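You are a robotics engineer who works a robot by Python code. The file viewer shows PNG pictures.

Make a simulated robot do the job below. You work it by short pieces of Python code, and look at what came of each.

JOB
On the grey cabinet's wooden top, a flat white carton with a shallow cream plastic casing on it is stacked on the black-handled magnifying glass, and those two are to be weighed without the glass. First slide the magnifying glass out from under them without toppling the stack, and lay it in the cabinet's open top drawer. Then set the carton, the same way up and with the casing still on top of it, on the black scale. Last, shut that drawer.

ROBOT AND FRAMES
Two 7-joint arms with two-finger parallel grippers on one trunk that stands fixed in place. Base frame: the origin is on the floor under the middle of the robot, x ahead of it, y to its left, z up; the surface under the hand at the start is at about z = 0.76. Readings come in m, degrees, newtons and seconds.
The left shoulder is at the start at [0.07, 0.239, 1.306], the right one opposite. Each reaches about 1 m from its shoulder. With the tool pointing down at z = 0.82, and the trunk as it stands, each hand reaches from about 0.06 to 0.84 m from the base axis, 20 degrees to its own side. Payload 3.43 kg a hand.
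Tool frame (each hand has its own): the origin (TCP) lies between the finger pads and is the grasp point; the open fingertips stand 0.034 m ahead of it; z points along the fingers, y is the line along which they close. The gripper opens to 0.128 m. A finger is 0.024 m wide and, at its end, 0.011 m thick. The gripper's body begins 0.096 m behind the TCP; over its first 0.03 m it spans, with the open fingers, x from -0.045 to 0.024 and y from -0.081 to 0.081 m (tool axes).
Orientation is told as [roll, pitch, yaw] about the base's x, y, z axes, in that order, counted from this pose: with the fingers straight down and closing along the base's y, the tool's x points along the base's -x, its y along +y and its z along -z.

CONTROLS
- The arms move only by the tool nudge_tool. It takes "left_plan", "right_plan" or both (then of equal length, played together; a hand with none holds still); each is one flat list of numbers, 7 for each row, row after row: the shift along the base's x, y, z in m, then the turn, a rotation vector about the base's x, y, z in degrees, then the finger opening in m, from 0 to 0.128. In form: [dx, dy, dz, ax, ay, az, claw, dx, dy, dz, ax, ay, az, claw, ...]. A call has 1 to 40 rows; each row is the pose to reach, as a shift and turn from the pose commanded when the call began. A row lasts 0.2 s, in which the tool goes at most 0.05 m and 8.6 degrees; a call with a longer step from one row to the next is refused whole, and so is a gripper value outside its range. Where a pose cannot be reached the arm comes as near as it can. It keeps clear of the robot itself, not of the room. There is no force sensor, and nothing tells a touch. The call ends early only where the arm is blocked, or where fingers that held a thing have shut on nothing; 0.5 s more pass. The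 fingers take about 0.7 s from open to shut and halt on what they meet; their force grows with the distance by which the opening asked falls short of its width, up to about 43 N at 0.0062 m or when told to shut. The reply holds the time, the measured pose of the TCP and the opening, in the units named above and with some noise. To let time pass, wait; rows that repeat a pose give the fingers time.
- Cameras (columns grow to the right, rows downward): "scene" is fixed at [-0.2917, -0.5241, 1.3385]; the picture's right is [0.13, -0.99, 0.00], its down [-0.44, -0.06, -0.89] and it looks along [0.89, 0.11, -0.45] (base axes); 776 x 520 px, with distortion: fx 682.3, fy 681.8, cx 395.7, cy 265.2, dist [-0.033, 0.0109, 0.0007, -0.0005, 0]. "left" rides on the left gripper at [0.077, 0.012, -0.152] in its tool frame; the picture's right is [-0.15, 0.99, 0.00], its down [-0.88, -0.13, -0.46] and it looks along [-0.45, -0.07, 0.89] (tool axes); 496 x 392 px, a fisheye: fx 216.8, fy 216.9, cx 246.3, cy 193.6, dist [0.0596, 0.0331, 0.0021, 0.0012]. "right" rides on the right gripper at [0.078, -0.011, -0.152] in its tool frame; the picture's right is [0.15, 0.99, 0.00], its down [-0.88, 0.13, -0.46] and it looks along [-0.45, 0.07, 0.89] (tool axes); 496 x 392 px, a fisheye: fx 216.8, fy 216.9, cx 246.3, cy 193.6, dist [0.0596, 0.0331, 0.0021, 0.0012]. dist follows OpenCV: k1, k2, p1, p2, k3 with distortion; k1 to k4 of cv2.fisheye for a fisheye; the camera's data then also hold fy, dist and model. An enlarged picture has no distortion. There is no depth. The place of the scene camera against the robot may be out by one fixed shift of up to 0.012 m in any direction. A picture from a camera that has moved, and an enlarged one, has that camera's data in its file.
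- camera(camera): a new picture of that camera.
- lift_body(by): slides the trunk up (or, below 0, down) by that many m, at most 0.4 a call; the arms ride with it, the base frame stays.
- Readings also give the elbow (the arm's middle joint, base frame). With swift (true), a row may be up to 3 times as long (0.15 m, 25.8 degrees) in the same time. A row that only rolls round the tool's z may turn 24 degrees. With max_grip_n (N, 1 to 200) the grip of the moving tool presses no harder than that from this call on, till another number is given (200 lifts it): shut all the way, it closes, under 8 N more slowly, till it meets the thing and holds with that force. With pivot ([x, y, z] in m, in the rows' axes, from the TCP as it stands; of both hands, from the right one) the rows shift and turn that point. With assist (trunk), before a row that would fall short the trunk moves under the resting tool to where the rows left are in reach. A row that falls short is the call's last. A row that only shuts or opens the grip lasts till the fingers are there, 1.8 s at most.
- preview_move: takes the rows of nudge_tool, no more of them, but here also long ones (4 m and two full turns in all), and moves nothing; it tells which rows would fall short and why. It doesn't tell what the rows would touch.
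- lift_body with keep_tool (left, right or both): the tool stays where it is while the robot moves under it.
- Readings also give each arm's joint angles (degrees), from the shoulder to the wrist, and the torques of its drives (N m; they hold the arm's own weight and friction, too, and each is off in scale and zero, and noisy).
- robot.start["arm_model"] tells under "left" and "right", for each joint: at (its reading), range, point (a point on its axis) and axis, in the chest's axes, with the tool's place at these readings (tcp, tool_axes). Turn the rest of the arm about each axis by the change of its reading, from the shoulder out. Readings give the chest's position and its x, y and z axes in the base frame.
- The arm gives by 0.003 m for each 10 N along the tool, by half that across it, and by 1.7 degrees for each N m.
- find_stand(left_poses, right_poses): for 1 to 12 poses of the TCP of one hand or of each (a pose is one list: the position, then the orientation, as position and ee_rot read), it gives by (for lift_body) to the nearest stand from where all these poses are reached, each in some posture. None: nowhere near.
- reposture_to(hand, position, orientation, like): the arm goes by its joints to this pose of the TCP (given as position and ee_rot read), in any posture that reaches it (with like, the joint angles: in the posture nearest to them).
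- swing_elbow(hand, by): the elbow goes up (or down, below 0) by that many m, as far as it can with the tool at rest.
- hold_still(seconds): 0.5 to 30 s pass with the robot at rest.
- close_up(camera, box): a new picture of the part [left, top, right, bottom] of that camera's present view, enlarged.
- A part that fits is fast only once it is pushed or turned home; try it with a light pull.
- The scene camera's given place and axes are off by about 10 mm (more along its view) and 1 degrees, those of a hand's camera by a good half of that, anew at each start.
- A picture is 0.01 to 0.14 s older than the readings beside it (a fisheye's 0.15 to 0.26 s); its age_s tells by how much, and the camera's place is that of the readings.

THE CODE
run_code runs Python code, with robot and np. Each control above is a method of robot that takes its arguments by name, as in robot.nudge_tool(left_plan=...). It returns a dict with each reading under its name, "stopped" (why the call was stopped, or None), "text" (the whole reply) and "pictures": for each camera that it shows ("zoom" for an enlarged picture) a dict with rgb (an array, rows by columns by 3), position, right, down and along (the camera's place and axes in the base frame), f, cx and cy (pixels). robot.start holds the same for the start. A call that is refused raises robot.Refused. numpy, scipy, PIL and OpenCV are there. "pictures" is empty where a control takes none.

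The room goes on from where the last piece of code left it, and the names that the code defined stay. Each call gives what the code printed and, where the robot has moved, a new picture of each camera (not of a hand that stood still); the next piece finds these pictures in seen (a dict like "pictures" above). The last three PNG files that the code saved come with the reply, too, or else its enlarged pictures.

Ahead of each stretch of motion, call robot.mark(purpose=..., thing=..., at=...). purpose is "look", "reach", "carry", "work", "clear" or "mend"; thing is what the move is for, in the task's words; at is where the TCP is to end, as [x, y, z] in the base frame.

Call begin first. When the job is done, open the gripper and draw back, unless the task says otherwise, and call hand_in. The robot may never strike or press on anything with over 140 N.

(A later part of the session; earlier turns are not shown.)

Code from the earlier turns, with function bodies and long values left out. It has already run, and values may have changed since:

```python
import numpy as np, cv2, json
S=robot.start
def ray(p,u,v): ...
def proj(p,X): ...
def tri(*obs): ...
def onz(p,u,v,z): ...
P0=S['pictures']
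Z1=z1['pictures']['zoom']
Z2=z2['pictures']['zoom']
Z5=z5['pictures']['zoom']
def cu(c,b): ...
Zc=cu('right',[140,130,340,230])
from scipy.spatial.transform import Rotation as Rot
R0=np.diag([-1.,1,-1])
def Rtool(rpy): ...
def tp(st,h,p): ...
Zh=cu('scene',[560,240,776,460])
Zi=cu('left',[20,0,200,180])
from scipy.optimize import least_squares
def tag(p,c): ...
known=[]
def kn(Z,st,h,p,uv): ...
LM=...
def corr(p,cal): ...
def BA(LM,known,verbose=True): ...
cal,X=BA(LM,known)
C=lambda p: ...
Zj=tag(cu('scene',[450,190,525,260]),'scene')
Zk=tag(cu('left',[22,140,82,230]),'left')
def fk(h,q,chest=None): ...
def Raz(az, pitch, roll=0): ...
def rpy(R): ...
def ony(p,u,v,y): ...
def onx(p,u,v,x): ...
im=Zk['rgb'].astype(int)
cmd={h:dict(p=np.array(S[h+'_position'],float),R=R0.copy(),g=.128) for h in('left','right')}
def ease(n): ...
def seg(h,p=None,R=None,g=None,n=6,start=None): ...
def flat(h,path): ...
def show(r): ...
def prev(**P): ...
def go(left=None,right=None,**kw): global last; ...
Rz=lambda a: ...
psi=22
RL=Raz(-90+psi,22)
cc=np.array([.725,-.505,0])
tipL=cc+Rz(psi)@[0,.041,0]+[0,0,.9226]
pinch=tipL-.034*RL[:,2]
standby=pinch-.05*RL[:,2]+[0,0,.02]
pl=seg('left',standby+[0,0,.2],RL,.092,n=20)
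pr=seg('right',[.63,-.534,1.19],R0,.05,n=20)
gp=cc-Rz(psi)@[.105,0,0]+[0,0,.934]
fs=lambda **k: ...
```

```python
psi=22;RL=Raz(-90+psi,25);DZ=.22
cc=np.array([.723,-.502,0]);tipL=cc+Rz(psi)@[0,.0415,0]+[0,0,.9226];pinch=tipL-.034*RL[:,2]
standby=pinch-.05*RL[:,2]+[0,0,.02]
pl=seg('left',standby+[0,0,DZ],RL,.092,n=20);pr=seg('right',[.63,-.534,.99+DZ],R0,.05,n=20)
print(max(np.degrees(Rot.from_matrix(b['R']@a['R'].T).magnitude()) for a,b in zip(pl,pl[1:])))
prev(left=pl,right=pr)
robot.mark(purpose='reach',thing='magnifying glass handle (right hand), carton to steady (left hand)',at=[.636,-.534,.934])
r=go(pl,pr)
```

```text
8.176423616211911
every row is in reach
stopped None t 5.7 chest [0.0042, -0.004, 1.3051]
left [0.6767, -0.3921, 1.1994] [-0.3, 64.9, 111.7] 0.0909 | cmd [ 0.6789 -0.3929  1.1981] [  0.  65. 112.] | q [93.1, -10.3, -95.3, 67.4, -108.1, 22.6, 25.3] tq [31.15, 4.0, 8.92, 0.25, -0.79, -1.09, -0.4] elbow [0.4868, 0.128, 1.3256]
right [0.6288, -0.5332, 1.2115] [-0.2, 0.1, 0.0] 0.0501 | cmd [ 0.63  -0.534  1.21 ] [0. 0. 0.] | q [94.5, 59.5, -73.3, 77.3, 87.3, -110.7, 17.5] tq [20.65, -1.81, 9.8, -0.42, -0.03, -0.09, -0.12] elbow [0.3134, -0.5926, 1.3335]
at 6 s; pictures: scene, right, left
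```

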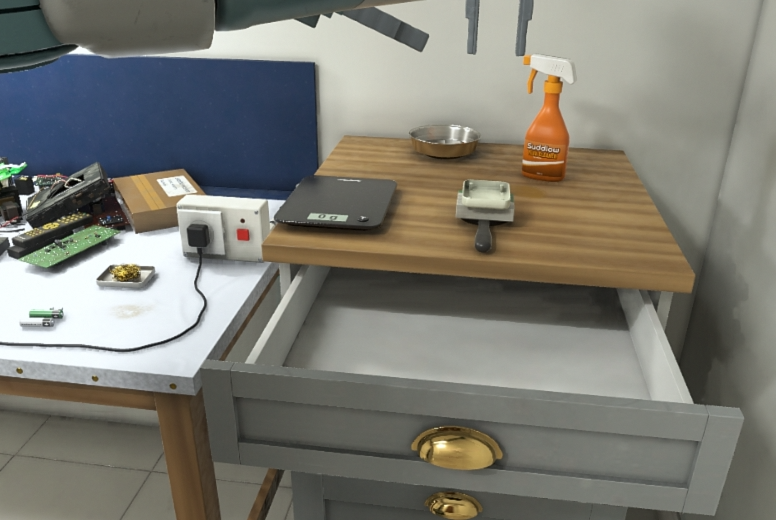

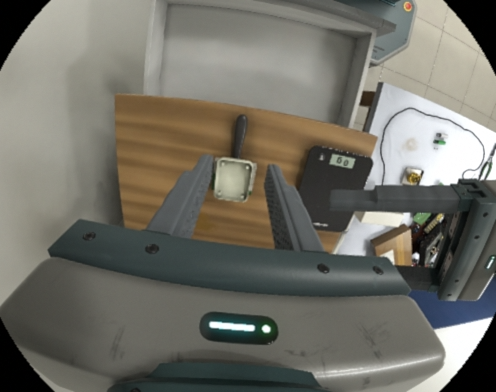

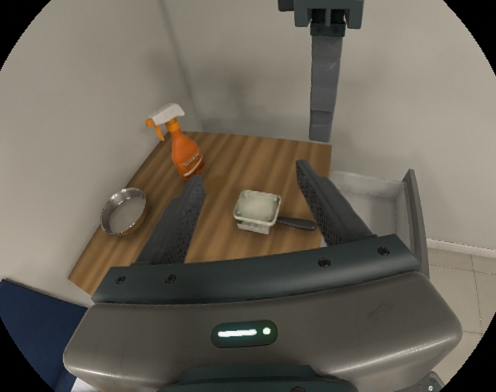

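```python
S1=last;P1={k:tag(v,k) for k,v in seen.items()}
Y1=tag(cu('right',[180,105,290,215]),'right');Y2=tag(cu('left',[222,160,327,265]),'left');Y3=tag(cu('scene',[280,0,550,120]),'scene')
for n in('postFL','postFR','postBL','postBR','cNLb','cNLt','cFLt'): print(n,proj(C(Y1),X[n]).round(1),proj(C(Y2),X[n]).round(1))
def tips(st,h): 
    o=st[h+'_opening']/2;return [[.012,o,.034],[-.012,o,.034],[.012,-o,.034],[-.012,-o,.034]]
for h in('left','right'):
    for p in tips(S1,h): print(h,p,proj(C(Y3),tp(S1,h,p)).round(1),proj(C(Y1),tp(S1,h,p)).round(1))
```

```text
postFL [[307.7 291.7]] [[213.5 277.3]]
postFR [[204.1 276.2]] [[239.  191.4]]
postBL [[286.6 414.2]] [[ 76.5 250.4]]
postBR [[190.2 401.3]] [[108.  169.5]]
cNLb [[344.  273.5]] [[207.9 348.7]]
cNLt [[345.5 288.1]] [[203.9 328.4]]
cFLt [[322.2 408.4]] [[ 66.4 298.5]]
left [0.012, 0.04545, 0.034] [[425.8 106.1]] [[666.5 479.9]]
left [-0.012, 0.04545, 0.034] [[403.1 155.6]] [[676.8 423.6]]
left [0.012, -0.04545, 0.034] [[373.8  80.6]] [[681.6 768.1]]
left [-0.012, -0.04545, 0.034] [[353.3 126.4]] [[689.3 700. ]]
right [0.012, 0.02505, 0.034] [[565.1 163.4]] [[392.5 271.7]]
right [-0.012, 0.02505, 0.034] [[566.7 155. ]] [[370.7 371.4]]
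right [0.012, -0.02505, 0.034] [[678.8 167. ]] [[159.9 236. ]]
right [-0.012, -0.02505, 0.034] [[677.6 158.5]] [[150.1 339.5]]
at 6 s; pictures: 061_zoom.png, 062_zoom.png, 063_zoom.png
```

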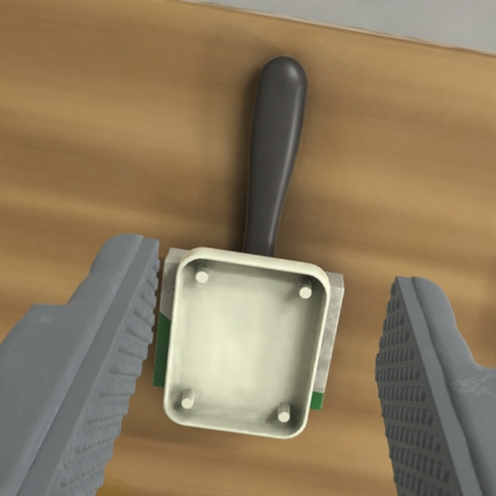

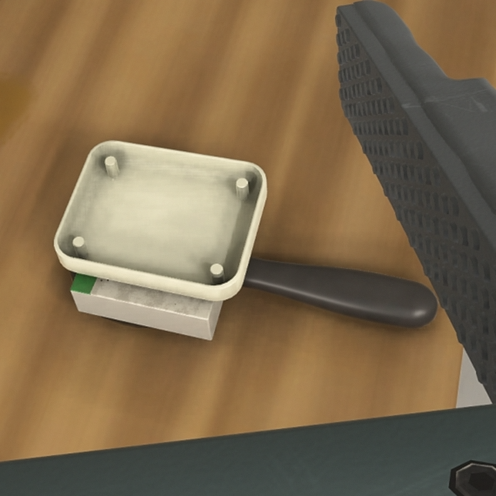

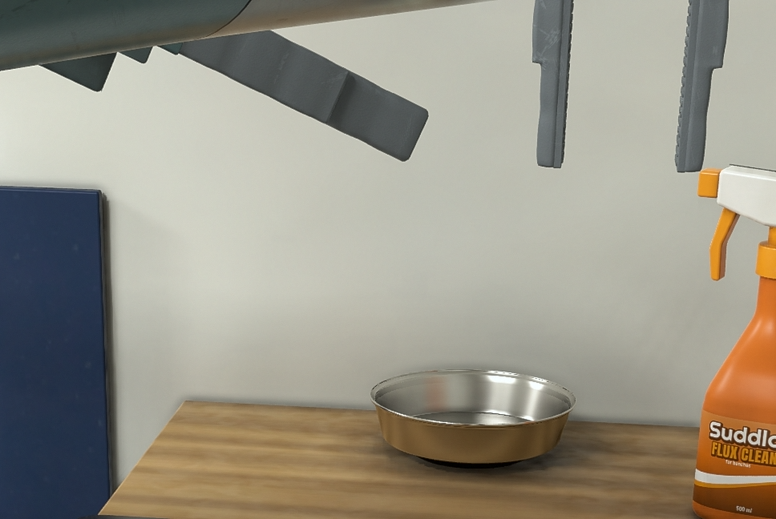

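```python
for n,a,b in(('postFL',(306,292),(217,270)),('postFR',(202,276),(242,184)),('postBL',(284,414),(78,242)),('postBR',(187,401),(111,161)),('cNLb',(342,274),(211,340)),('cNLt',(344,288),(208,321)),('cFLt',(321,409),(70,290))):
    LM[n]+=[(Y1,*a),(Y2,*b)]
LM['cFLb']=[(Z2,377,332),(Y2,78,310)];LM['cNRb']=[(Z1,497,290),(Y1,169,248)];LM['cFRt']=[(Z1,498,161),(Y1,153,386)]
tl,tr=tips(S1,'left'),tips(S1,'right')
kn(Y3,S1,'left',tl[0],(430,110));kn(Y3,S1,'left',tl[1],(406,162));kn(Y3,S1,'right',tr[0],(562,167));kn(Y3,S1,'right',tr[2],(677,172))
cal,X=BA(LM,known)
print('handle tip',tri((C(Y1),285,57),(C(Y2),438,307)),'axis',onz(C(Y1),279,115,.907),onz(C(Y1),260,240,.907))
print('edge',onz(C(Y1),200,3,.896),onz(C(Y1),490,58,.896))
print('drawer floor',[(z,onz(C(P1['right']),160,90,z),onz(C(Zh),437,375,z)) for z in(.755,.76)])
```

```text
cost 17.06381851774988
[-0.0019  0.02    0.0099] [ 0.53  0.11 -1.12]
[-0.0008  0.0004 -0.0044] [-0.18 -0.62  0.24]
[0.0046 0.0045 0.0013] [-0.23  0.5  -0.48]
postFL [ 0.7066 -0.5103  0.9495] [0.0004, 0.0005, 0.0002, 0.0002]
postFR [ 0.707  -0.5607  0.9489] [0.0003, 0.0005, 0.0001, 0.0003]
postBL [ 0.7754 -0.5103  0.9482] [0.0003, 0.0002, 0.0006, 0.0006]
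postBR [ 0.7757 -0.5606  0.9482] [0.0002, 0.0, 0.0004, 0.0002]
cNLb [ 0.7067 -0.4912  0.9145] [0.0003, 0.0001, 0.0002, 0.0003]
cNLt [ 0.7068 -0.491   0.935 ] [0.0004, 0.0006, 0.0003, 0.0003]
cFLt [ 0.7761 -0.4909  0.9341] [0.0001, 0.0002, 0.0002, 0.0003]
T [ 0.6654 -0.3503  0.9196] [0.0003, 0.0, 0.0003]
dispFL [ 0.6538 -0.2654  0.9169] [0.0004, 0.0004]
dispFR [ 0.6531 -0.3256  0.9171] [0.0003, 0.0003]
dispBL [ 0.677  -0.2656  0.9172] [0.0001, 0.0001]
dispBR [ 0.677  -0.3257  0.9172] [0.0001, 0.0001]
tablec [ 0.441  -0.1519  0.7582] [0.0005, 0.0008, 0.0006]
fuse [0.5808 0.1374 0.7609] [0.0009, 0.0005, 0.0005]
dFL [ 0.3198 -0.2243  0.8647] [0.0002, 0.0003, 0.0003]
dRL [ 0.3366 -0.2237  0.8647] [0.0015, 0.002, 0.0006]
dFR [ 0.3203 -0.8186  0.8659] [0.0004, 0.0004]
dRR [ 0.3354 -0.8179  0.8668] [0.0005, 0.0005]
topR [ 0.5924 -0.829   0.8994] [0.0005, 0.0005]
topL [ 0.5933 -0.2116  0.8967] [0.0011, 0.0011]
cFLb [ 0.776  -0.4916  0.9129] [0.0002, 0.0002]
cNRb [ 0.7075 -0.5808  0.9137] [0.0001, 0.0001]
cFRt [ 0.7769 -0.5805  0.9338] [0.0002, 0.0002]
handle tip (array([ 0.6074, -0.5365,  0.9115]), [0.0001, 0.0001]) axis [ 0.6347 -0.5353  0.907 ] [ 0.698  -0.5356  0.907 ]
edge [ 0.592  -0.5796  0.896 ] [ 0.5939 -0.4384  0.896 ]
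drawer floor [(0.755, array([ 0.5845, -0.7746,  0.755 ]), array([ 0.4934, -0.7793,  0.755 ])), (0.76, array([ 0.5843, -0.7726,  0.76  ]), array([ 0.4864, -0.777 ,  0.76  ]))]
at 6 s; pictures: none, as the robot has not moved
```

```python
robot.mark(purpose='reach',thing='magnifying glass handle',at=[.636,-.535,.936])
c0=np.array(last['chest position'])
last=robot.lift_body(by=-DZ)
for h in cmd: cmd[h]['p']=cmd[h]['p']-[0,0,DZ]
show(last)
```

```text
stopped None t 9.0 chest [0.0039, -0.0023, 1.0862]
left [0.6757, -0.392, 0.9816] [-0.3, 64.9, 111.6] 0.0909 | cmd [ 0.6789 -0.3929  0.9781] [  0.  65. 112.] | q [93.4, -10.4, -95.8, 67.3, -107.6, 22.2, 25.3] tq [30.27, 3.7, 9.22, -0.41, -0.75, -1.24, -0.48] elbow [0.4842, 0.1314, 1.1079]
right [0.6291, -0.5322, 0.9927] [-0.2, 0.2, 0.0] 0.0501 | cmd [ 0.63  -0.534  0.99 ] [0. 0. 0.] | q [94.5, 59.4, -73.2, 76.9, 87.2, -110.7, 17.2] tq [20.11, -3.23, 9.26, -0.95, -0.03, 0.06, -0.07] elbow [0.3164, -0.5934, 1.1144]
at 9 s; pictures: scene, right, left
```

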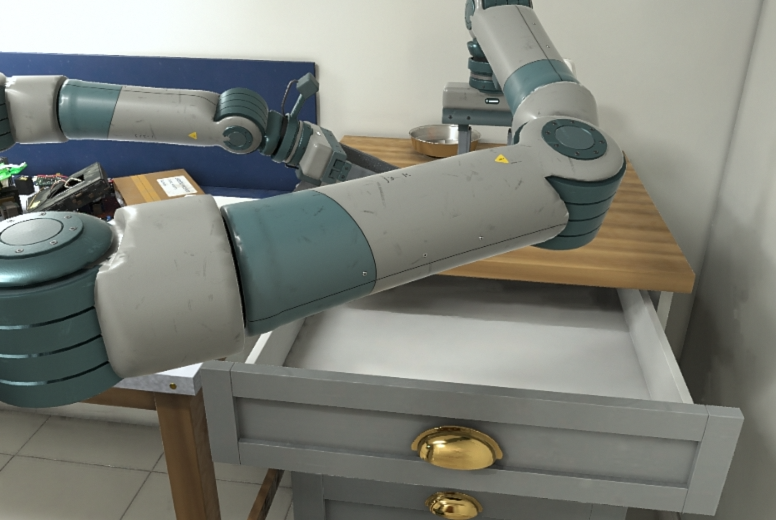

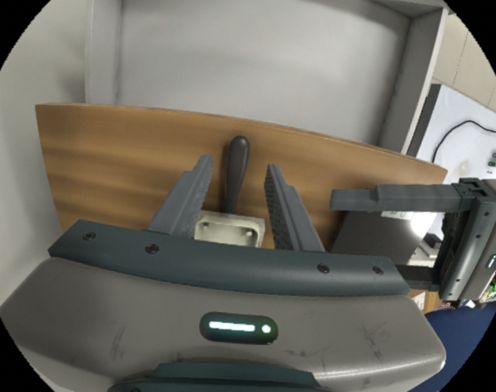

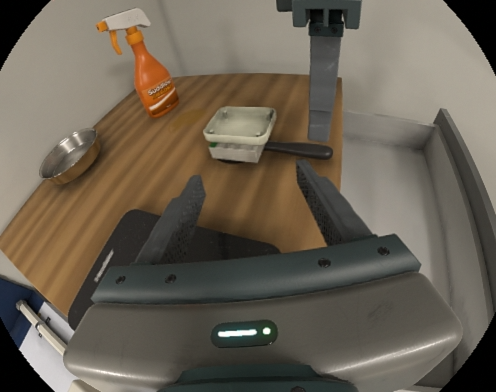

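```python
S2=last;P2={k:tag(v,k) for k,v in seen.items()}
W1=tag(cu('right',[165,110,305,250]),'right');W2=tag(cu('left',[198,65,348,215]),'left');W3=tag(cu('scene',[230,65,420,205]),'scene')
for n in('postFL','postFR','postBL','postBR','cNLb','cNLt','cFLt','cFLb','cNRb'): print(n,proj(C(W1),X[n]).round(1),proj(C(W2),X[n]).round(1))
for p in tips(S2,'right'): print(p,proj(C(W2),tp(S2,'right',p)).round(1),proj(C(W1),tp(S2,'right',p)).round(1))
for p in ([.012,.036,.034],[-.012,.036,.034]): print(p,proj(C(W2),tp(S2,'right',p)).round(1))
print(W2['position'],P2['left']['position'],tp(S2,'left',[.077,.012,-.152]))
```

```text
postFL [[300.1 435. ]] [[187.9 249.5]]
postFR [[154.3 415.9]] [[216.7 186.1]]
postBL [[270.7 572.5]] [[ 51.  240.3]]
postBR [[141.5 558.3]] [[ 89.4 181. ]]
cNLb [[346.9 385.4]] [[183.8 336.5]]
cNLt [[351.5 417.3]] [[178.5 303.6]]
cFLt [[318.  551.7]] [[ 41.5 289.8]]
cFLb [[314.7 513.9]] [[ 54.3 321.5]]
cNRb [[117.1 354.9]] [[229.5 223.6]]
[0.012, 0.02505, 0.034] [[405.2 253.2]] [[364.9 201.4]]
[-0.012, 0.02505, 0.034] [[341.1 248.5]] [[347.9 278.3]]
[0.012, -0.02505, 0.034] [[416.5 179.7]] [[185.  173.7]]
[-0.012, -0.02505, 0.034] [[358.4 177.4]] [[177.2 253.4]]
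[0.012, 0.036, 0.034] [[402.4 271.6]]
[-0.012, 0.036, 0.034] [[336.8 266.1]]
[ 0.6246 -0.2978  1.1157] [ 0.6246 -0.2978  1.1157] [ 0.62517764 -0.29915425  1.11577957]
at 9 s; pictures: 066_zoom.png, 067_zoom.png, 068_zoom.png
```

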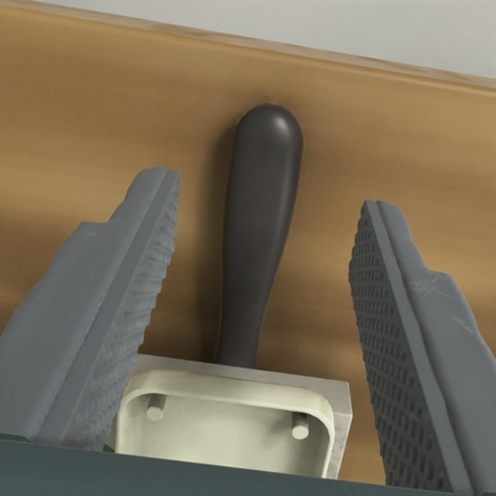

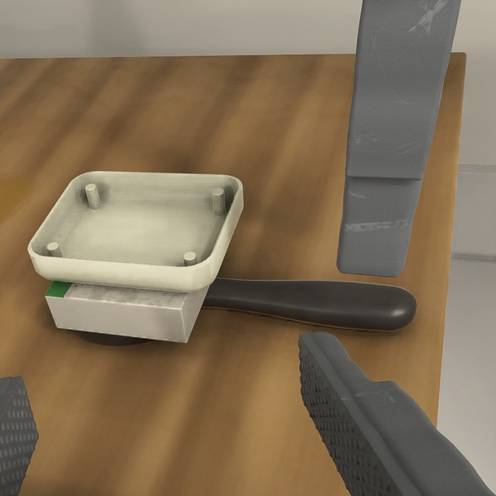

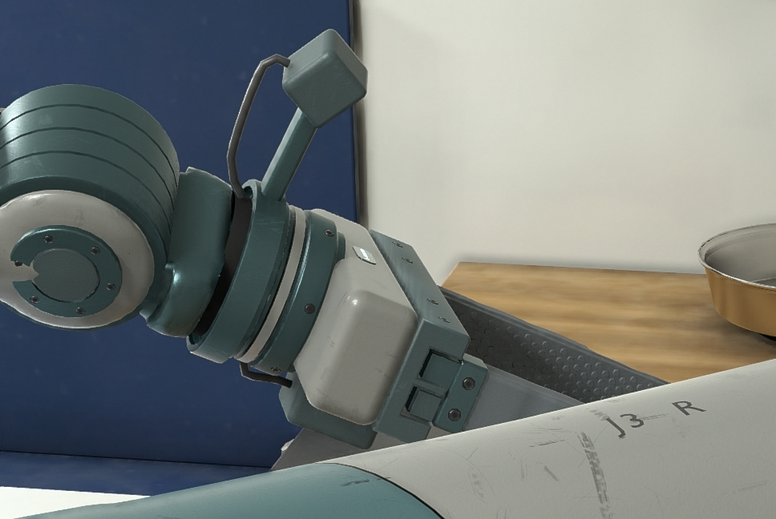

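```python
for n,a in(('postFL',(300,432)),('postFR',(154,413)),('cNLb',(348,382)),('cNLt',(353,415))): LM[n]+=[(W1,*a)]
for n,a in(('postFL',(190,256)),('postFR',(218,191)),('postBL',(53,246)),('postBR',(90,187)),('cNLb',(186,343)),('cNLt',(181,309)),('cFLt',(45,296)),('cFLb',(57,328))): LM[n]+=[(W2,*a)]
cal,X=BA(LM,known)
print('handle tip',tri((C(W1),271,103),(C(W2),417,308)))
for (a,b) in(((229,170),(300,178)),((223,245),(286,252)),((218,340),(259,345))):
    A1,B1=onz(C(W1),*a,.908),onz(C(W1),*b,.908);print((A1+B1)/2,B1[1]-A1[1])
for (a,b) in(((368,282),(363,332)),((245,279),(243,309))):
    A1,B1=ony(C(W2),*a,-.535),ony(C(W2),*b,-.535);print('side',(A1+B1)/2)
def intool(st,h,Z,u,v,y):
    o,d=ray(C(Z),u,v);R=Rtool(st[h+'_ee_rot']);o=R.T@(o-st[h+'_position']);d=R.T@d;return (o+d*(y-o[1])/d[1]).round(4)
for y in(0,.02,.03,.04): print(intool(S1,'left',Y3,100,91,y),intool(S2,'left',W3,365,450,y))
print('rail',intool(S2,'left',W3,420,440,.081))
```

```text
cost 25.702630232705022
[-0.0026  0.0165  0.0077] [ 0.25  0.11 -0.95]
[-0.0028 -0.0004 -0.0064] [-0.31 -0.26  0.45]
[0.0044 0.0053 0.0014] [ 0.02  0.57 -0.32]
postFL [ 0.7059 -0.5103  0.9476] [0.0002, 0.0005, 0.0003, 0.0003, 0.0003, 0.0008]
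postFR [ 0.7061 -0.5609  0.9472] [0.0003, 0.0002, 0.0003, 0.0002, 0.0003, 0.0003]
postBL [ 0.775  -0.5104  0.9462] [0.0002, 0.0004, 0.0006, 0.0009, 0.0005]
postBR [ 0.7752 -0.5608  0.946 ] [0.0003, 0.0001, 0.0004, 0.0007, 0.0007]
cNLb [ 0.7058 -0.4908  0.9124] [0.0002, 0.0002, 0.0002, 0.0008, 0.0001, 0.001]
cNLt [ 0.706  -0.4907  0.9334] [0.0005, 0.0007, 0.0002, 0.0005, 0.0003, 0.0005]
cFLt [ 0.7754 -0.4909  0.9319] [0.0001, 0.0003, 0.0004, 0.0008, 0.0009]
T [ 0.6647 -0.35    0.9186] [0.0002, 0.0001, 0.0003]
dispFL [ 0.6531 -0.2649  0.9162] [0.0003, 0.0003]
dispFR [ 0.6524 -0.3252  0.9161] [0.0002, 0.0002]
dispBL [ 0.6763 -0.2653  0.9163] [0.0001, 0.0001]
dispBR [ 0.6762 -0.3254  0.9162] [0.0001, 0.0001]
tablec [ 0.4405 -0.1501  0.7575] [0.0002, 0.0007, 0.0005]
fuse [0.5808 0.1399 0.7603] [0.0011, 0.0002, 0.0012]
dFL [ 0.3194 -0.2227  0.8647] [0.0005, 0.0005, 0.0006]
dRL [ 0.3362 -0.2222  0.8647] [0.0017, 0.0021, 0.0006]
dFR [ 0.3185 -0.8186  0.8651] [0.0005, 0.0005]
dRR [ 0.3336 -0.8178  0.866 ] [0.0006, 0.0006]
topR [ 0.592  -0.8296  0.8968] [0.0006, 0.0006]
topL [ 0.5926 -0.2109  0.8962] [0.001, 0.001]
cFLb [ 0.7765 -0.4931  0.9083] [0.0008, 0.0002, 0.001]
cNRb [ 0.7064 -0.5808  0.9119] [0.0001, 0.0001]
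cFRt [ 0.7762 -0.5806  0.9316] [0.0003, 0.0003]
handle tip (array([ 0.6049, -0.5365,  0.9068]), [0.0001, 0.0001])
[ 0.629   -0.53515  0.908  ] 0.024699999999999944
[ 0.65715 -0.5348   0.908  ] 0.02300000000000002
[ 0.69735 -0.5355   0.908  ] 0.016000000000000014
side [ 0.62795 -0.535    0.9048 ]
side [ 0.68805 -0.535    0.9056 ]
[-0.0455  0.     -0.0983] [-0.051   0.     -0.0979]
[-0.0443  0.02   -0.102 ] [-0.0456  0.02   -0.1035]
[-0.0437  0.03   -0.1038] [-0.0429  0.03   -0.1063]
[-0.0432  0.04   -0.1056] [-0.0402  0.04   -0.1091]
rail [-0.0182  0.081  -0.1031]
at 9 s; pictures: none, as the robot has not moved
```

```python
def bias(h,st=None): return np.array((st or last)[h+'_position'])-cmd[h]['p']
bR=bias('right');bL=bias('left');print(bR,bL)
g0=np.array([.637,-.5352,.935])
robot.mark(purpose='reach',thing='magnifying glass handle',at=list(g0))
pr=seg('right',g0-bR,R0,.04,n=6);pr+=[dict(pr[-1],g=0.0)]
r=go(right=pr,max_grip_n=40)
V1=tag(cu('left',[198,65,348,215]),'left');V2=tag(cu('right',[165,110,305,250]),'right')
```

```text
[-0.0009  0.0018  0.0027] [-0.00323508  0.0009355   0.00350007]
stopped None t 11.0 chest [0.0042, -0.0029, 1.0859]
left [0.6757, -0.3921, 0.9812] [-0.3, 64.9, 111.6] 0.0909 | cmd [ 0.6789 -0.3929  0.9781] [  0.  65. 112.] | q [93.4, -10.4, -95.8, 67.3, -107.5, 22.2, 25.2] tq [30.63, 4.09, 9.03, -0.29, -0.61, -1.05, -0.64] elbow [0.4842, 0.1314, 1.1079]
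right [0.6371, -0.5348, 0.934] [0.0, 0.1, 0.0] 0.0239 | cmd [ 0.6379 -0.537   0.9323] [0. 0. 0.] | q [90.4, 60.3, -76.1, 77.4, 86.9, -103.8, 16.6] tq [19.09, 0.24, 10.97, -1.27, -0.03, 0.15, 0.0] elbow [0.3118, -0.5954, 1.0933]
at 11 s; pictures: scene, right, 070_zoom.png, 071_zoom.png
```

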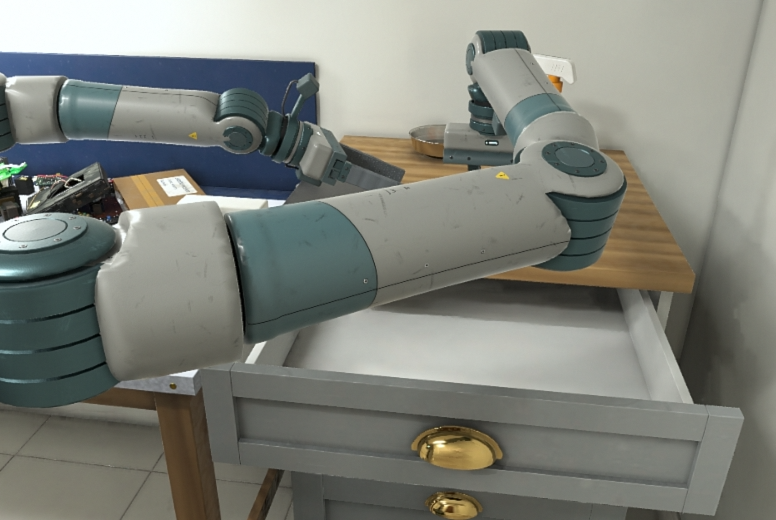

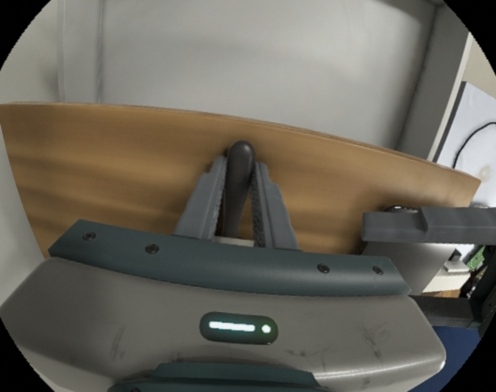

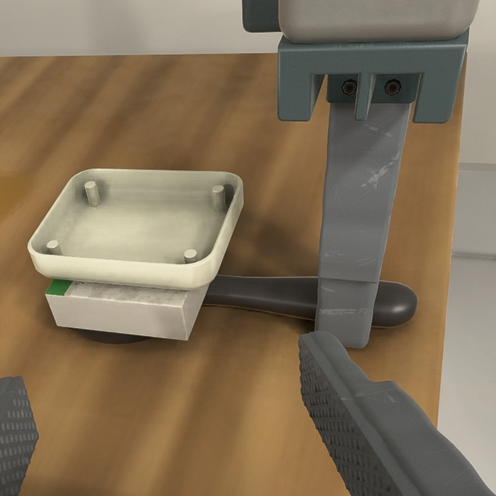

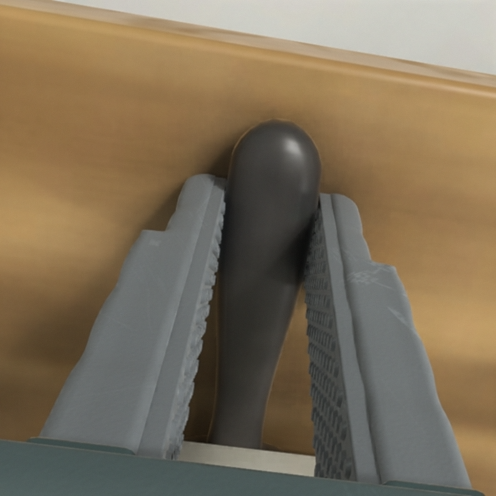

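```python
bR=bias('right')
g1=np.array([.6264,-.540,last['right_position'][2]+.0003])
ev=Rz(psi)@[0,1,0];eu=Rz(psi)@[1,0,0]
pre=pinch+.02*ev+[0,0,.005]
pr=seg('right',g1-bR,Rz(psi)@R0,0.0,n=8);pl=seg('left',pre-bL,RL,.088,n=8)
prev(left=pl,right=pr)
robot.mark(purpose='work',thing='magnifying glass (start the slide towards the steadying hand)',at=list(g1))
r=go(pl,pr)
S3=last
U1=tag(cu('left',[170,90,330,250]),'left');U2=tag(cu('right',[200,130,380,310]),'right')
```

```text
every row is in reach
stopped None t 13.0 chest [0.0041, -0.0031, 1.0859]
left [0.6883, -0.4167, 0.9407] [0.0, 64.9, 111.9] 0.088 | cmd [ 0.6917 -0.4173  0.9385] [ -0.  65. 112.] | q [89.2, -15.3, -96.5, 57.4, -99.8, 19.8, 13.6] tq [29.89, 1.98, 8.93, 0.68, -0.66, -1.32, -0.49] elbow [0.4764, 0.0938, 1.0769]
right [0.6252, -0.5404, 0.9329] [0.2, 0.1, 21.6] 0.0239 | cmd [ 0.6272 -0.5422  0.9326] [ 0.  0. 22.] | q [89.8, 62.0, -75.3, 79.5, 87.1, -104.2, -4.6] tq [17.97, -0.08, 10.29, -0.28, -0.04, -0.27, -0.1] elbow [0.2952, -0.5967, 1.094]
at 13 s; pictures: scene, right, left, 075_zoom.png, 076_zoom.png
```

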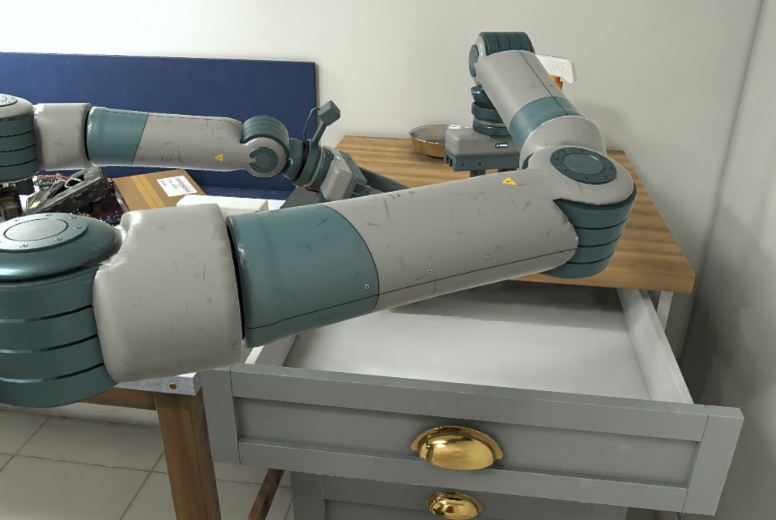

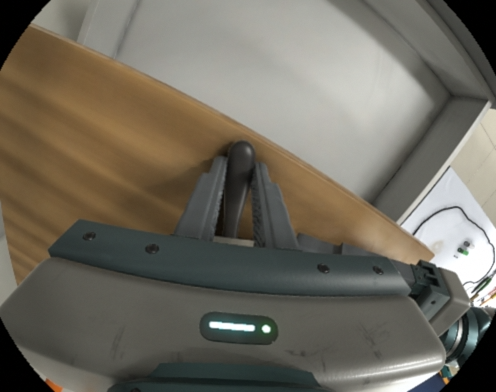

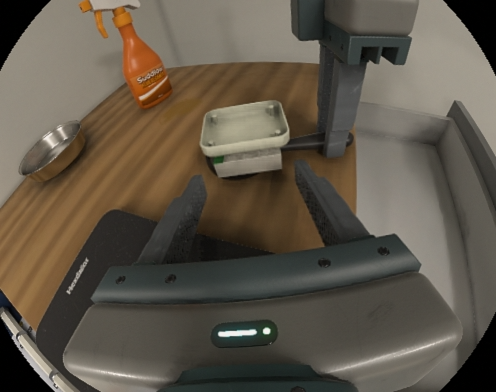

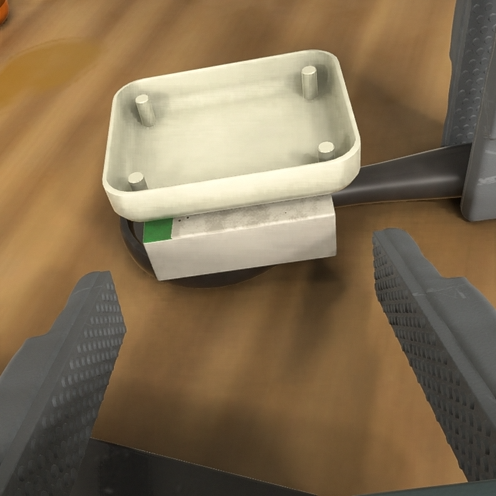

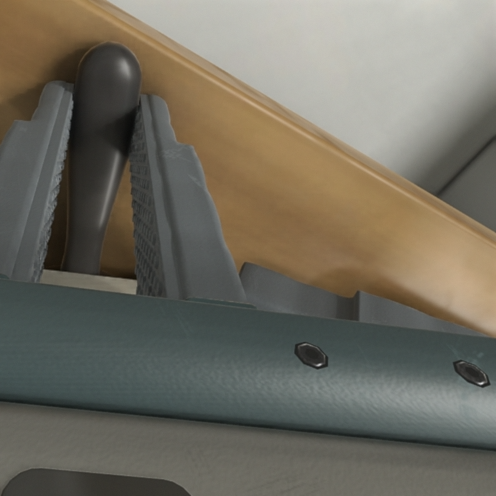

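```python
c_start=np.array([.7408,-.5357,0])
MODEL={n:X[n]-c_start for n in('postFL','postFR','postBL','postBR','cNLb','cNLt','cFLt','cNRb','cFRt')}
MODEL['cFLb']=MODEL['cFLt']-[0,0,.021]
def fitpose(Z,obs,x0,free_z=True):
    q=C(Z)
    def f(x): return np.concatenate([proj(q,Rz(x[3])@MODEL[n]+[x[0],x[1],x[2] if free_z else x0[2]])[0]-uv for n,uv in obs.items()])
    s=least_squares(f,x0,x_scale=[.01,.01,.01,5]);return s.x.round(4),s.fun.round(1)
obs={'postFL':(326,148),'postFR':(309,70),'postBL':(136,178),'postBR':(141,99),'cNLt':(335,212),'cNLb':(336,255),'cFLt':(144,243),'cFLb':(159,281)}
print(fitpose(U1,obs,[.723,-.502,0,22]));print(fitpose(U1,obs,[.723,-.502,0,22],False))
for p in tips(S3,'left'): print(p,tp(S3,'left',p).round(4),proj(C(U1),tp(S3,'left',p)).round(1),proj(C(U2),tp(S3,'left',p)).round(1))
print(proj(C(U2),tp(S3,'left',[.012,.055,.034])))
print('right finger',proj(C(U1),tp(S3,'right',[-.012,.023,.034])))
# carried prediction
print(np.array(S3['right_position'])+Rz(21.6)@(c_start+[0,-.0015,0]-[.6371,-.5348,0]))
U3=tag(cu('left',[195,135,320,215]),'left')
```

```text
(array([ 7.24300e-01, -5.03900e-01, -1.10000e-03,  2.10944e+01]), array([ 0.5, -2. , -0.9,  0.3,  0.7, -0.5,  1.1,  0.8,  0.1,  1.6,  0.2,
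       -0.6, -0.3,  0.3, -1.3,  0.1]))
(array([ 7.23800e-01, -5.02800e-01, -3.40000e-03,  2.10798e+01]), array([ 1.1, -2.5, -0.4, -0.6, -0.1, -0.7,  0.5,  0.1,  0.8,  1.7,  0.8,
       -0.2, -1.1,  0.5, -1.9,  0.6]))
[0.012, 0.044, 0.034] [ 0.6609 -0.4664  0.9371] [[373.7 224.4]] [[218.7 313.6]]
[-0.012, 0.044, 0.034] [ 0.6571 -0.457   0.9154] [[377.2 289.8]] [[232.3 280.9]]
[0.012, -0.044, 0.034] [ 0.7425 -0.4336  0.9371] [[115.2 263. ]] [[174.1 453.3]]
[-0.012, -0.044, 0.034] [ 0.7387 -0.4241  0.9154] [[131.6 324.5]] [[189.  414.6]]
[[225.58443382 292.22662961]]
right finger [[473.59742955 220.22354679]]
[ 0.72250132 -0.50445695  0.9329    ]
at 13 s; pictures: 078_zoom.png
```

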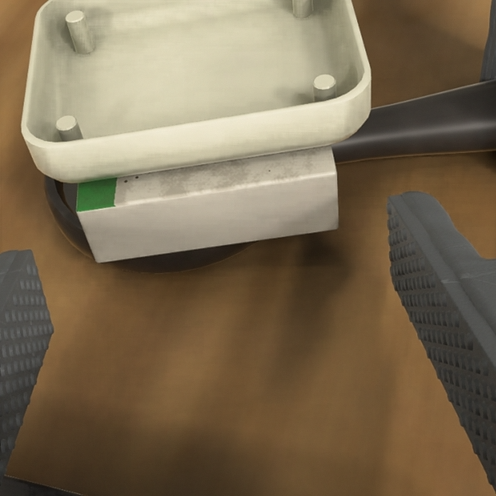

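```python
psi=21.2;cc=np.array([.7238,-.5035,0]);ev=Rz(psi)@[0,1,0];eu=Rz(psi)@[1,0,0]
RL=Raz(-90+psi,25);bL=bias('left')
pinch=cc+.034*ev+[0,0,.9313]-RL@[.012,0,.034];print(pinch)
pl=seg('left',pinch-bL,RL,.08,n=5)
prev(left=pl)
robot.mark(purpose='reach',thing='carton (to steady the stack)',at=list(pinch))
r=go(pl)
S4=last
U4=tag(cu('left',[180,100,320,240]),'left')
```

```text
[ 0.69852755 -0.43834373  0.93479333]
every row is in reach
stopped None t 15.1 chest [0.004, -0.0032, 1.0859]
left [0.6998, -0.4383, 0.9334] [0.6, 65.0, 111.9] 0.0811 | cmd [ 0.7019 -0.439   0.9326] [  0.   65.  111.2] | q [86.0, -19.9, -92.3, 47.8, -89.9, 21.5, -2.4] tq [31.14, 1.96, 7.3, 1.85, -0.7, -1.23, -0.44] elbow [0.4621, 0.0617, 1.0605]
right [0.6252, -0.5404, 0.9329] [0.1, 0.0, 21.7] 0.0239 | cmd [ 0.6272 -0.5422  0.9326] [ 0.  0. 22.] | q [89.8, 61.9, -75.3, 79.5, 87.1, -104.2, -4.6] tq [18.47, -0.29, 9.78, 0.22, 0.1, 0.16, -0.07] elbow [0.2952, -0.5967, 1.094]
at 15 s; pictures: scene, left, 081_zoom.png
```

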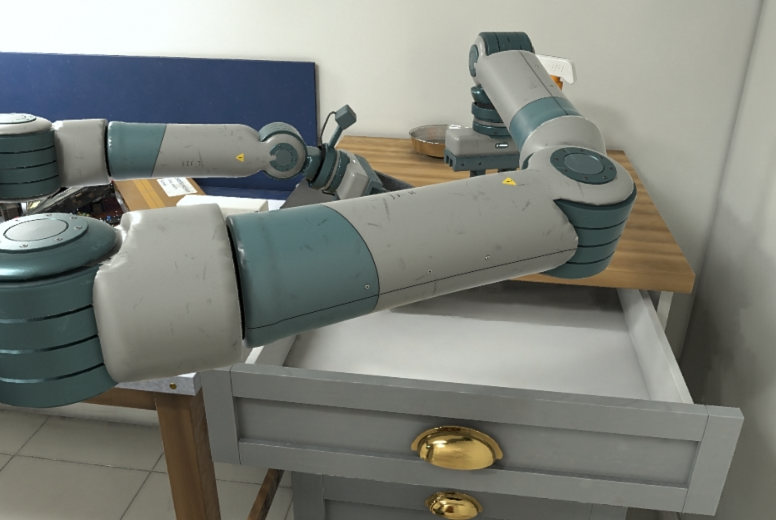

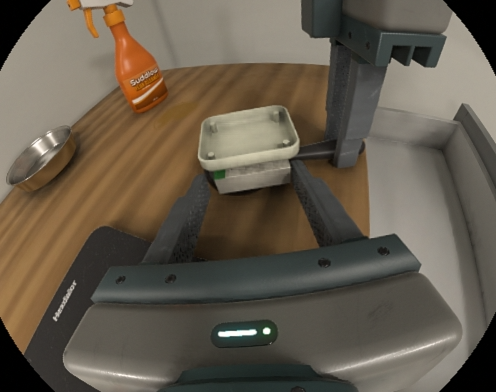

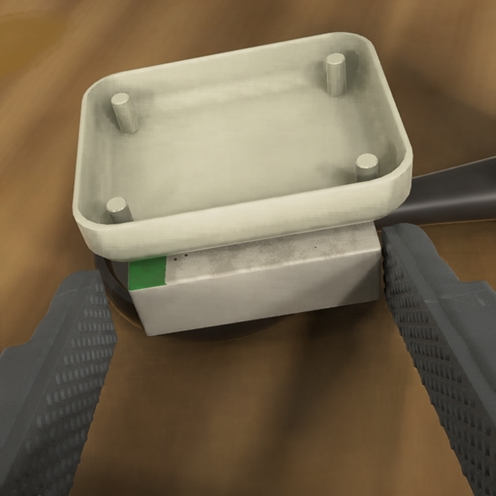

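```python
obs={'postFL':(366,161),'postFR':(335,60),'postBL':(117,205),'postBR':(120,99),'cNLt':(383,250),'cNLb':(377,299),'cFLt':(130,290),'cFLb':(149,336)}
x4,e=fitpose(U4,obs,[.723,-.502,0,22]);print(x4,e)
R4=Rtool(S4['left_ee_rot'])
for n in('cNLt','cNLb','cFLt','cFLb'): print(n,(R4.T@(Rz(x4[3])@MODEL[n]+x4[:3]-S4['left_position'])).round(4))
for p in tips(S4,'left'): print(p,(Rz(-x4[3])@(tp(S4,'left',p)-x4[:3])).round(4),proj(C(U4),tp(S4,'left',p)).round(1))
U5=tag(cu('left',[268,145,318,195]),'left');U6=tag(cu('left',[188,158,238,208]),'left');U7=tag(cu('right',[200,200,320,280]),'right')
```

```text
[ 7.2150e-01 -5.0170e-01 -3.0000e-04  2.2216e+01] [ 1.1 -0.3 -0.2 -0.2  1.4 -0.3  1.   0.9 -2.6 -1.1  2.1 -0.4 -0.7  0.9
 -2.   0.5]
cNLt [0.0091 0.0383 0.0206]
cNLb [-0.0099  0.0385  0.0295]
cFLt [ 0.0076 -0.0311  0.0203]
cFLb [-0.0114 -0.0311  0.0292]
[0.012, 0.04055, 0.034] [-0.0372  0.0316  0.9304] [[378.9 221.5]]
[-0.012, 0.04055, 0.034] [-0.0372  0.0418  0.9086] [[383.9 297.7]]
[0.012, -0.04055, 0.034] [0.0439 0.0304 0.93  ] [[100.3 263.1]]
[-0.012, -0.04055, 0.034] [0.0439 0.0406 0.9083] [[119.2 335.2]]
at 15 s; pictures: 083_zoom.png, 084_zoom.png, 085_zoom.png
```

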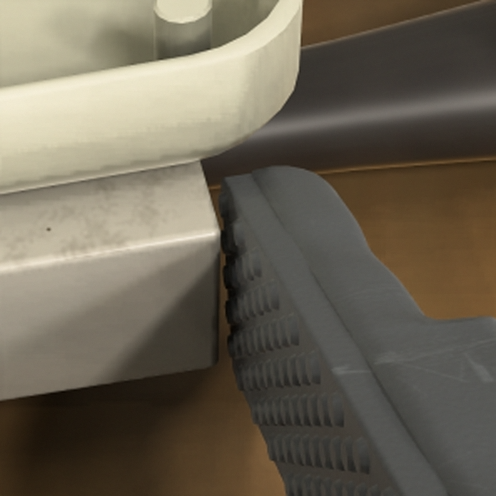

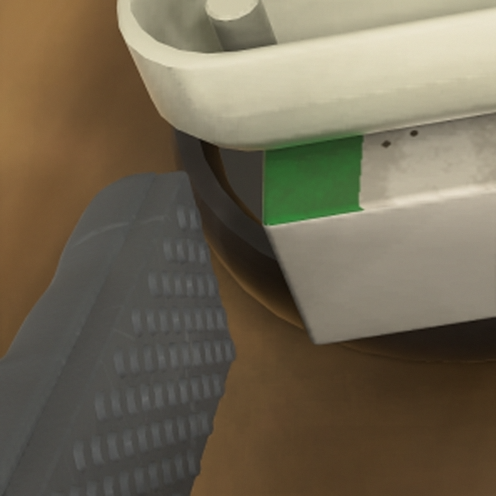

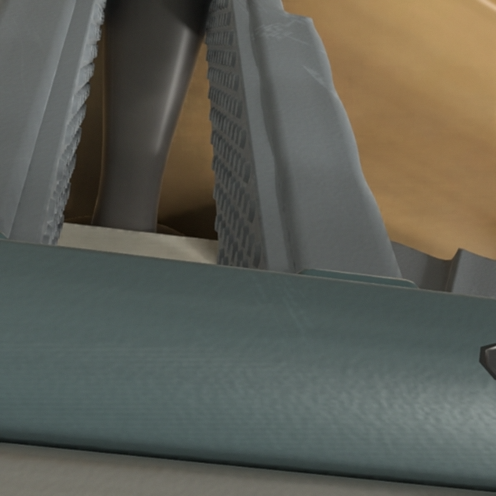

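```python
robot.mark(purpose='reach',thing='carton (pinch its end to steady the stack)',at=list(np.array(S4['left_position'])-.0033*eu))
pl=seg('left',cmd['left']['p']-.0033*eu+[0,0,.0005],RL,.075,n=2);pl+=[dict(pl[-1],g=0.0)]
r=go(pl,max_grip_n=16)
S5=last
U8=tag(cu('left',[180,100,320,240]),'left')
```

```text
stopped None t 17.3 chest [0.0039, -0.0031, 1.0859]
left [0.6956, -0.4386, 0.9357] [0.3, 65.1, 111.4] 0.0685 | cmd [ 0.6988 -0.4402  0.9331] [  0.   65.  111.2] | q [86.4, -19.8, -92.9, 48.6, -90.7, 21.2, -0.8] tq [28.46, 1.54, 7.22, 1.66, -0.43, -0.73, -0.38] elbow [0.4612, 0.0651, 1.0591]
right [0.6252, -0.5403, 0.9329] [0.0, 0.0, 21.7] 0.0239 | cmd [ 0.6272 -0.5422  0.9326] [ 0.  0. 22.] | q [89.8, 61.9, -75.3, 79.6, 87.0, -104.2, -4.6] tq [18.64, 0.5, 9.62, -0.57, -0.1, -0.11, -0.08] elbow [0.2952, -0.5967, 1.094]
at 17 s; pictures: scene, left, 087_zoom.png
```

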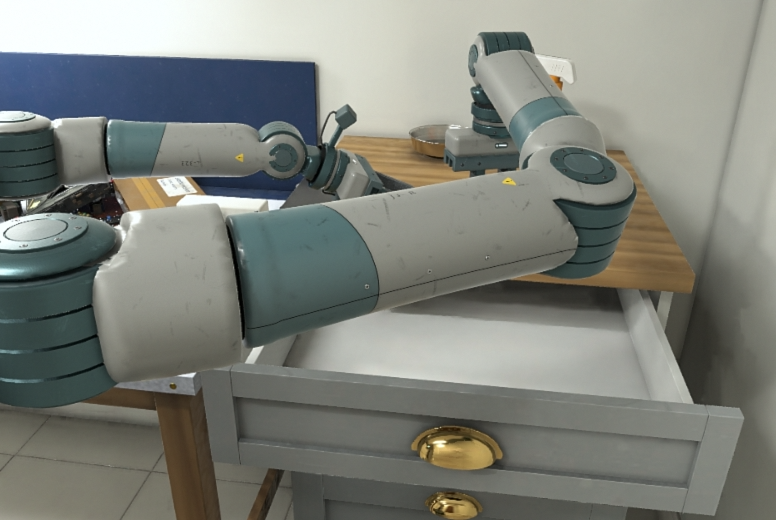

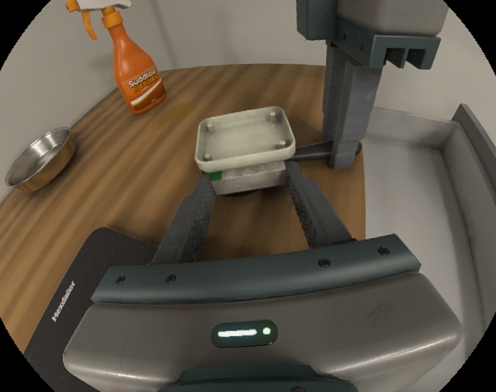

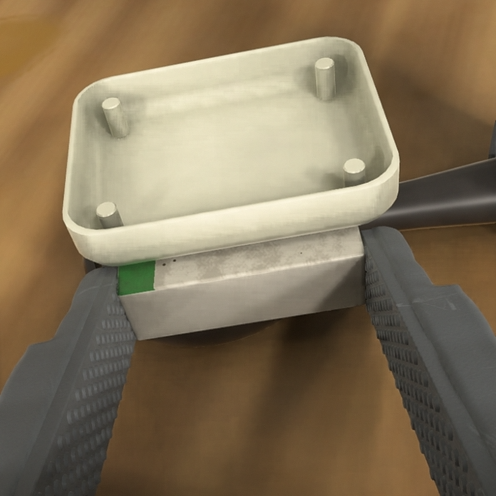

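```python
d=Rz(222)@[.112,0,0]+[0,0,.0005]
pr=seg('right',cmd['right']['p']+d,None,0.0,n=12)
prev(right=pr)
robot.mark(purpose='work',thing='magnifying glass (slide it out from under the stack)',at=list(np.array(last['right_position'])+d))
r=go(right=pr)
S6=last
U9=tag(cu('left',[180,100,320,240]),'left');U10=tag(cu('left',[180,50,420,250]),'left')
```

```text
every row is in reach
stopped None t 20.6 chest [0.0035, -0.0039, 1.0843]
left [0.6955, -0.4384, 0.9358] [0.1, 64.7, 111.1] 0.0686 | cmd [ 0.6988 -0.4402  0.9331] [  0.   65.  111.2] | q [86.5, -19.7, -92.7, 48.6, -90.4, 21.6, -1.4] tq [30.78, 0.72, 8.16, 1.4, -0.72, -1.45, -0.31] elbow [0.4612, 0.0651, 1.0591]
right [0.5439, -0.6158, 0.9347] [0.1, 0.4, 21.9] 0.0239 | cmd [ 0.544  -0.6171  0.9331] [ 0.  0. 22.] | q [87.9, 74.7, -73.1, 86.5, 88.3, -104.9, -10.4] tq [15.5, 1.06, 11.03, -0.51, 0.0, 0.05, -0.04] elbow [0.2144, -0.6468, 1.0895]
at 21 s; pictures: scene, right, 091_zoom.png, 092_zoom.png
```

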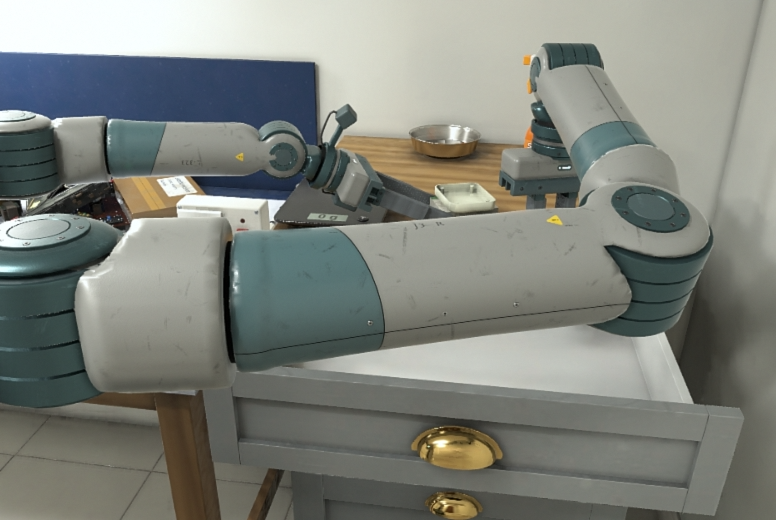

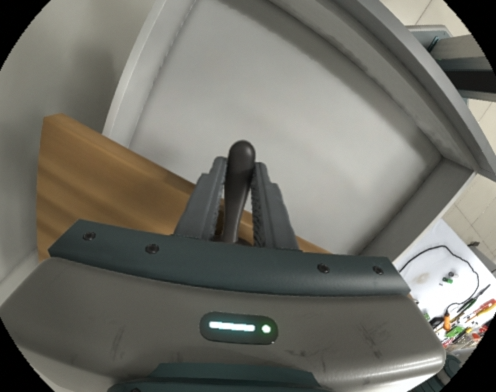

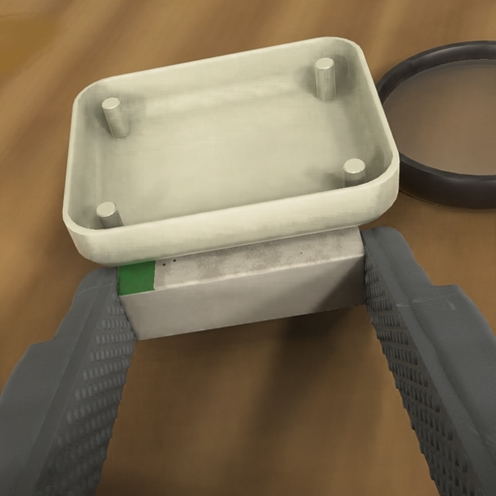

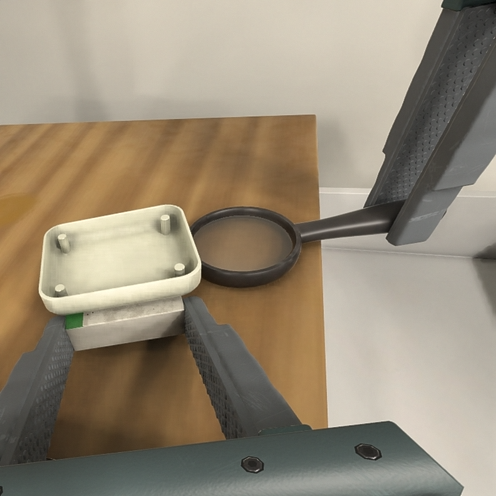

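```python
T1=tag(cu('right',[385,110,485,210]),'right');T2=tag(cu('right',[90,0,270,160]),'right');T3=tag(cu('left',[370,90,490,210]),'left')
print('FR corner',tri((C(Zi),57,291),(C(Z5),113,176),(C(Zc),42,47)))
print('ring',[onz(C(U10),u,v,.911) for u,v in((245,207),(248,275),(301,243))])
for z in(.755,.76,.765): print(z,onz(C(Z5),390,222,z),proj(C(T1),onz(C(Z5),390,222,z)).round(),proj(C(T3),onz(C(Z5),113,176,z)).round())
```

```text
FR corner (array([ 0.3539, -0.7715,  0.7604]), [0.005, 0.0036, 0.0015])
ring [array([ 0.6501, -0.6125,  0.911 ]), array([ 0.6408, -0.5312,  0.911 ]), array([ 0.6082, -0.5698,  0.911 ])]
0.755 [ 0.3571 -0.264   0.755 ] [[220. 267.]] [[207. 274.]]
0.76 [ 0.3566 -0.2668  0.76  ] [[226. 266.]] [[213. 271.]]
0.765 [ 0.3562 -0.2695  0.765 ] [[233. 266.]] [[218. 268.]]
at 21 s; pictures: 094_zoom.png, 095_zoom.png, 096_zoom.png
```

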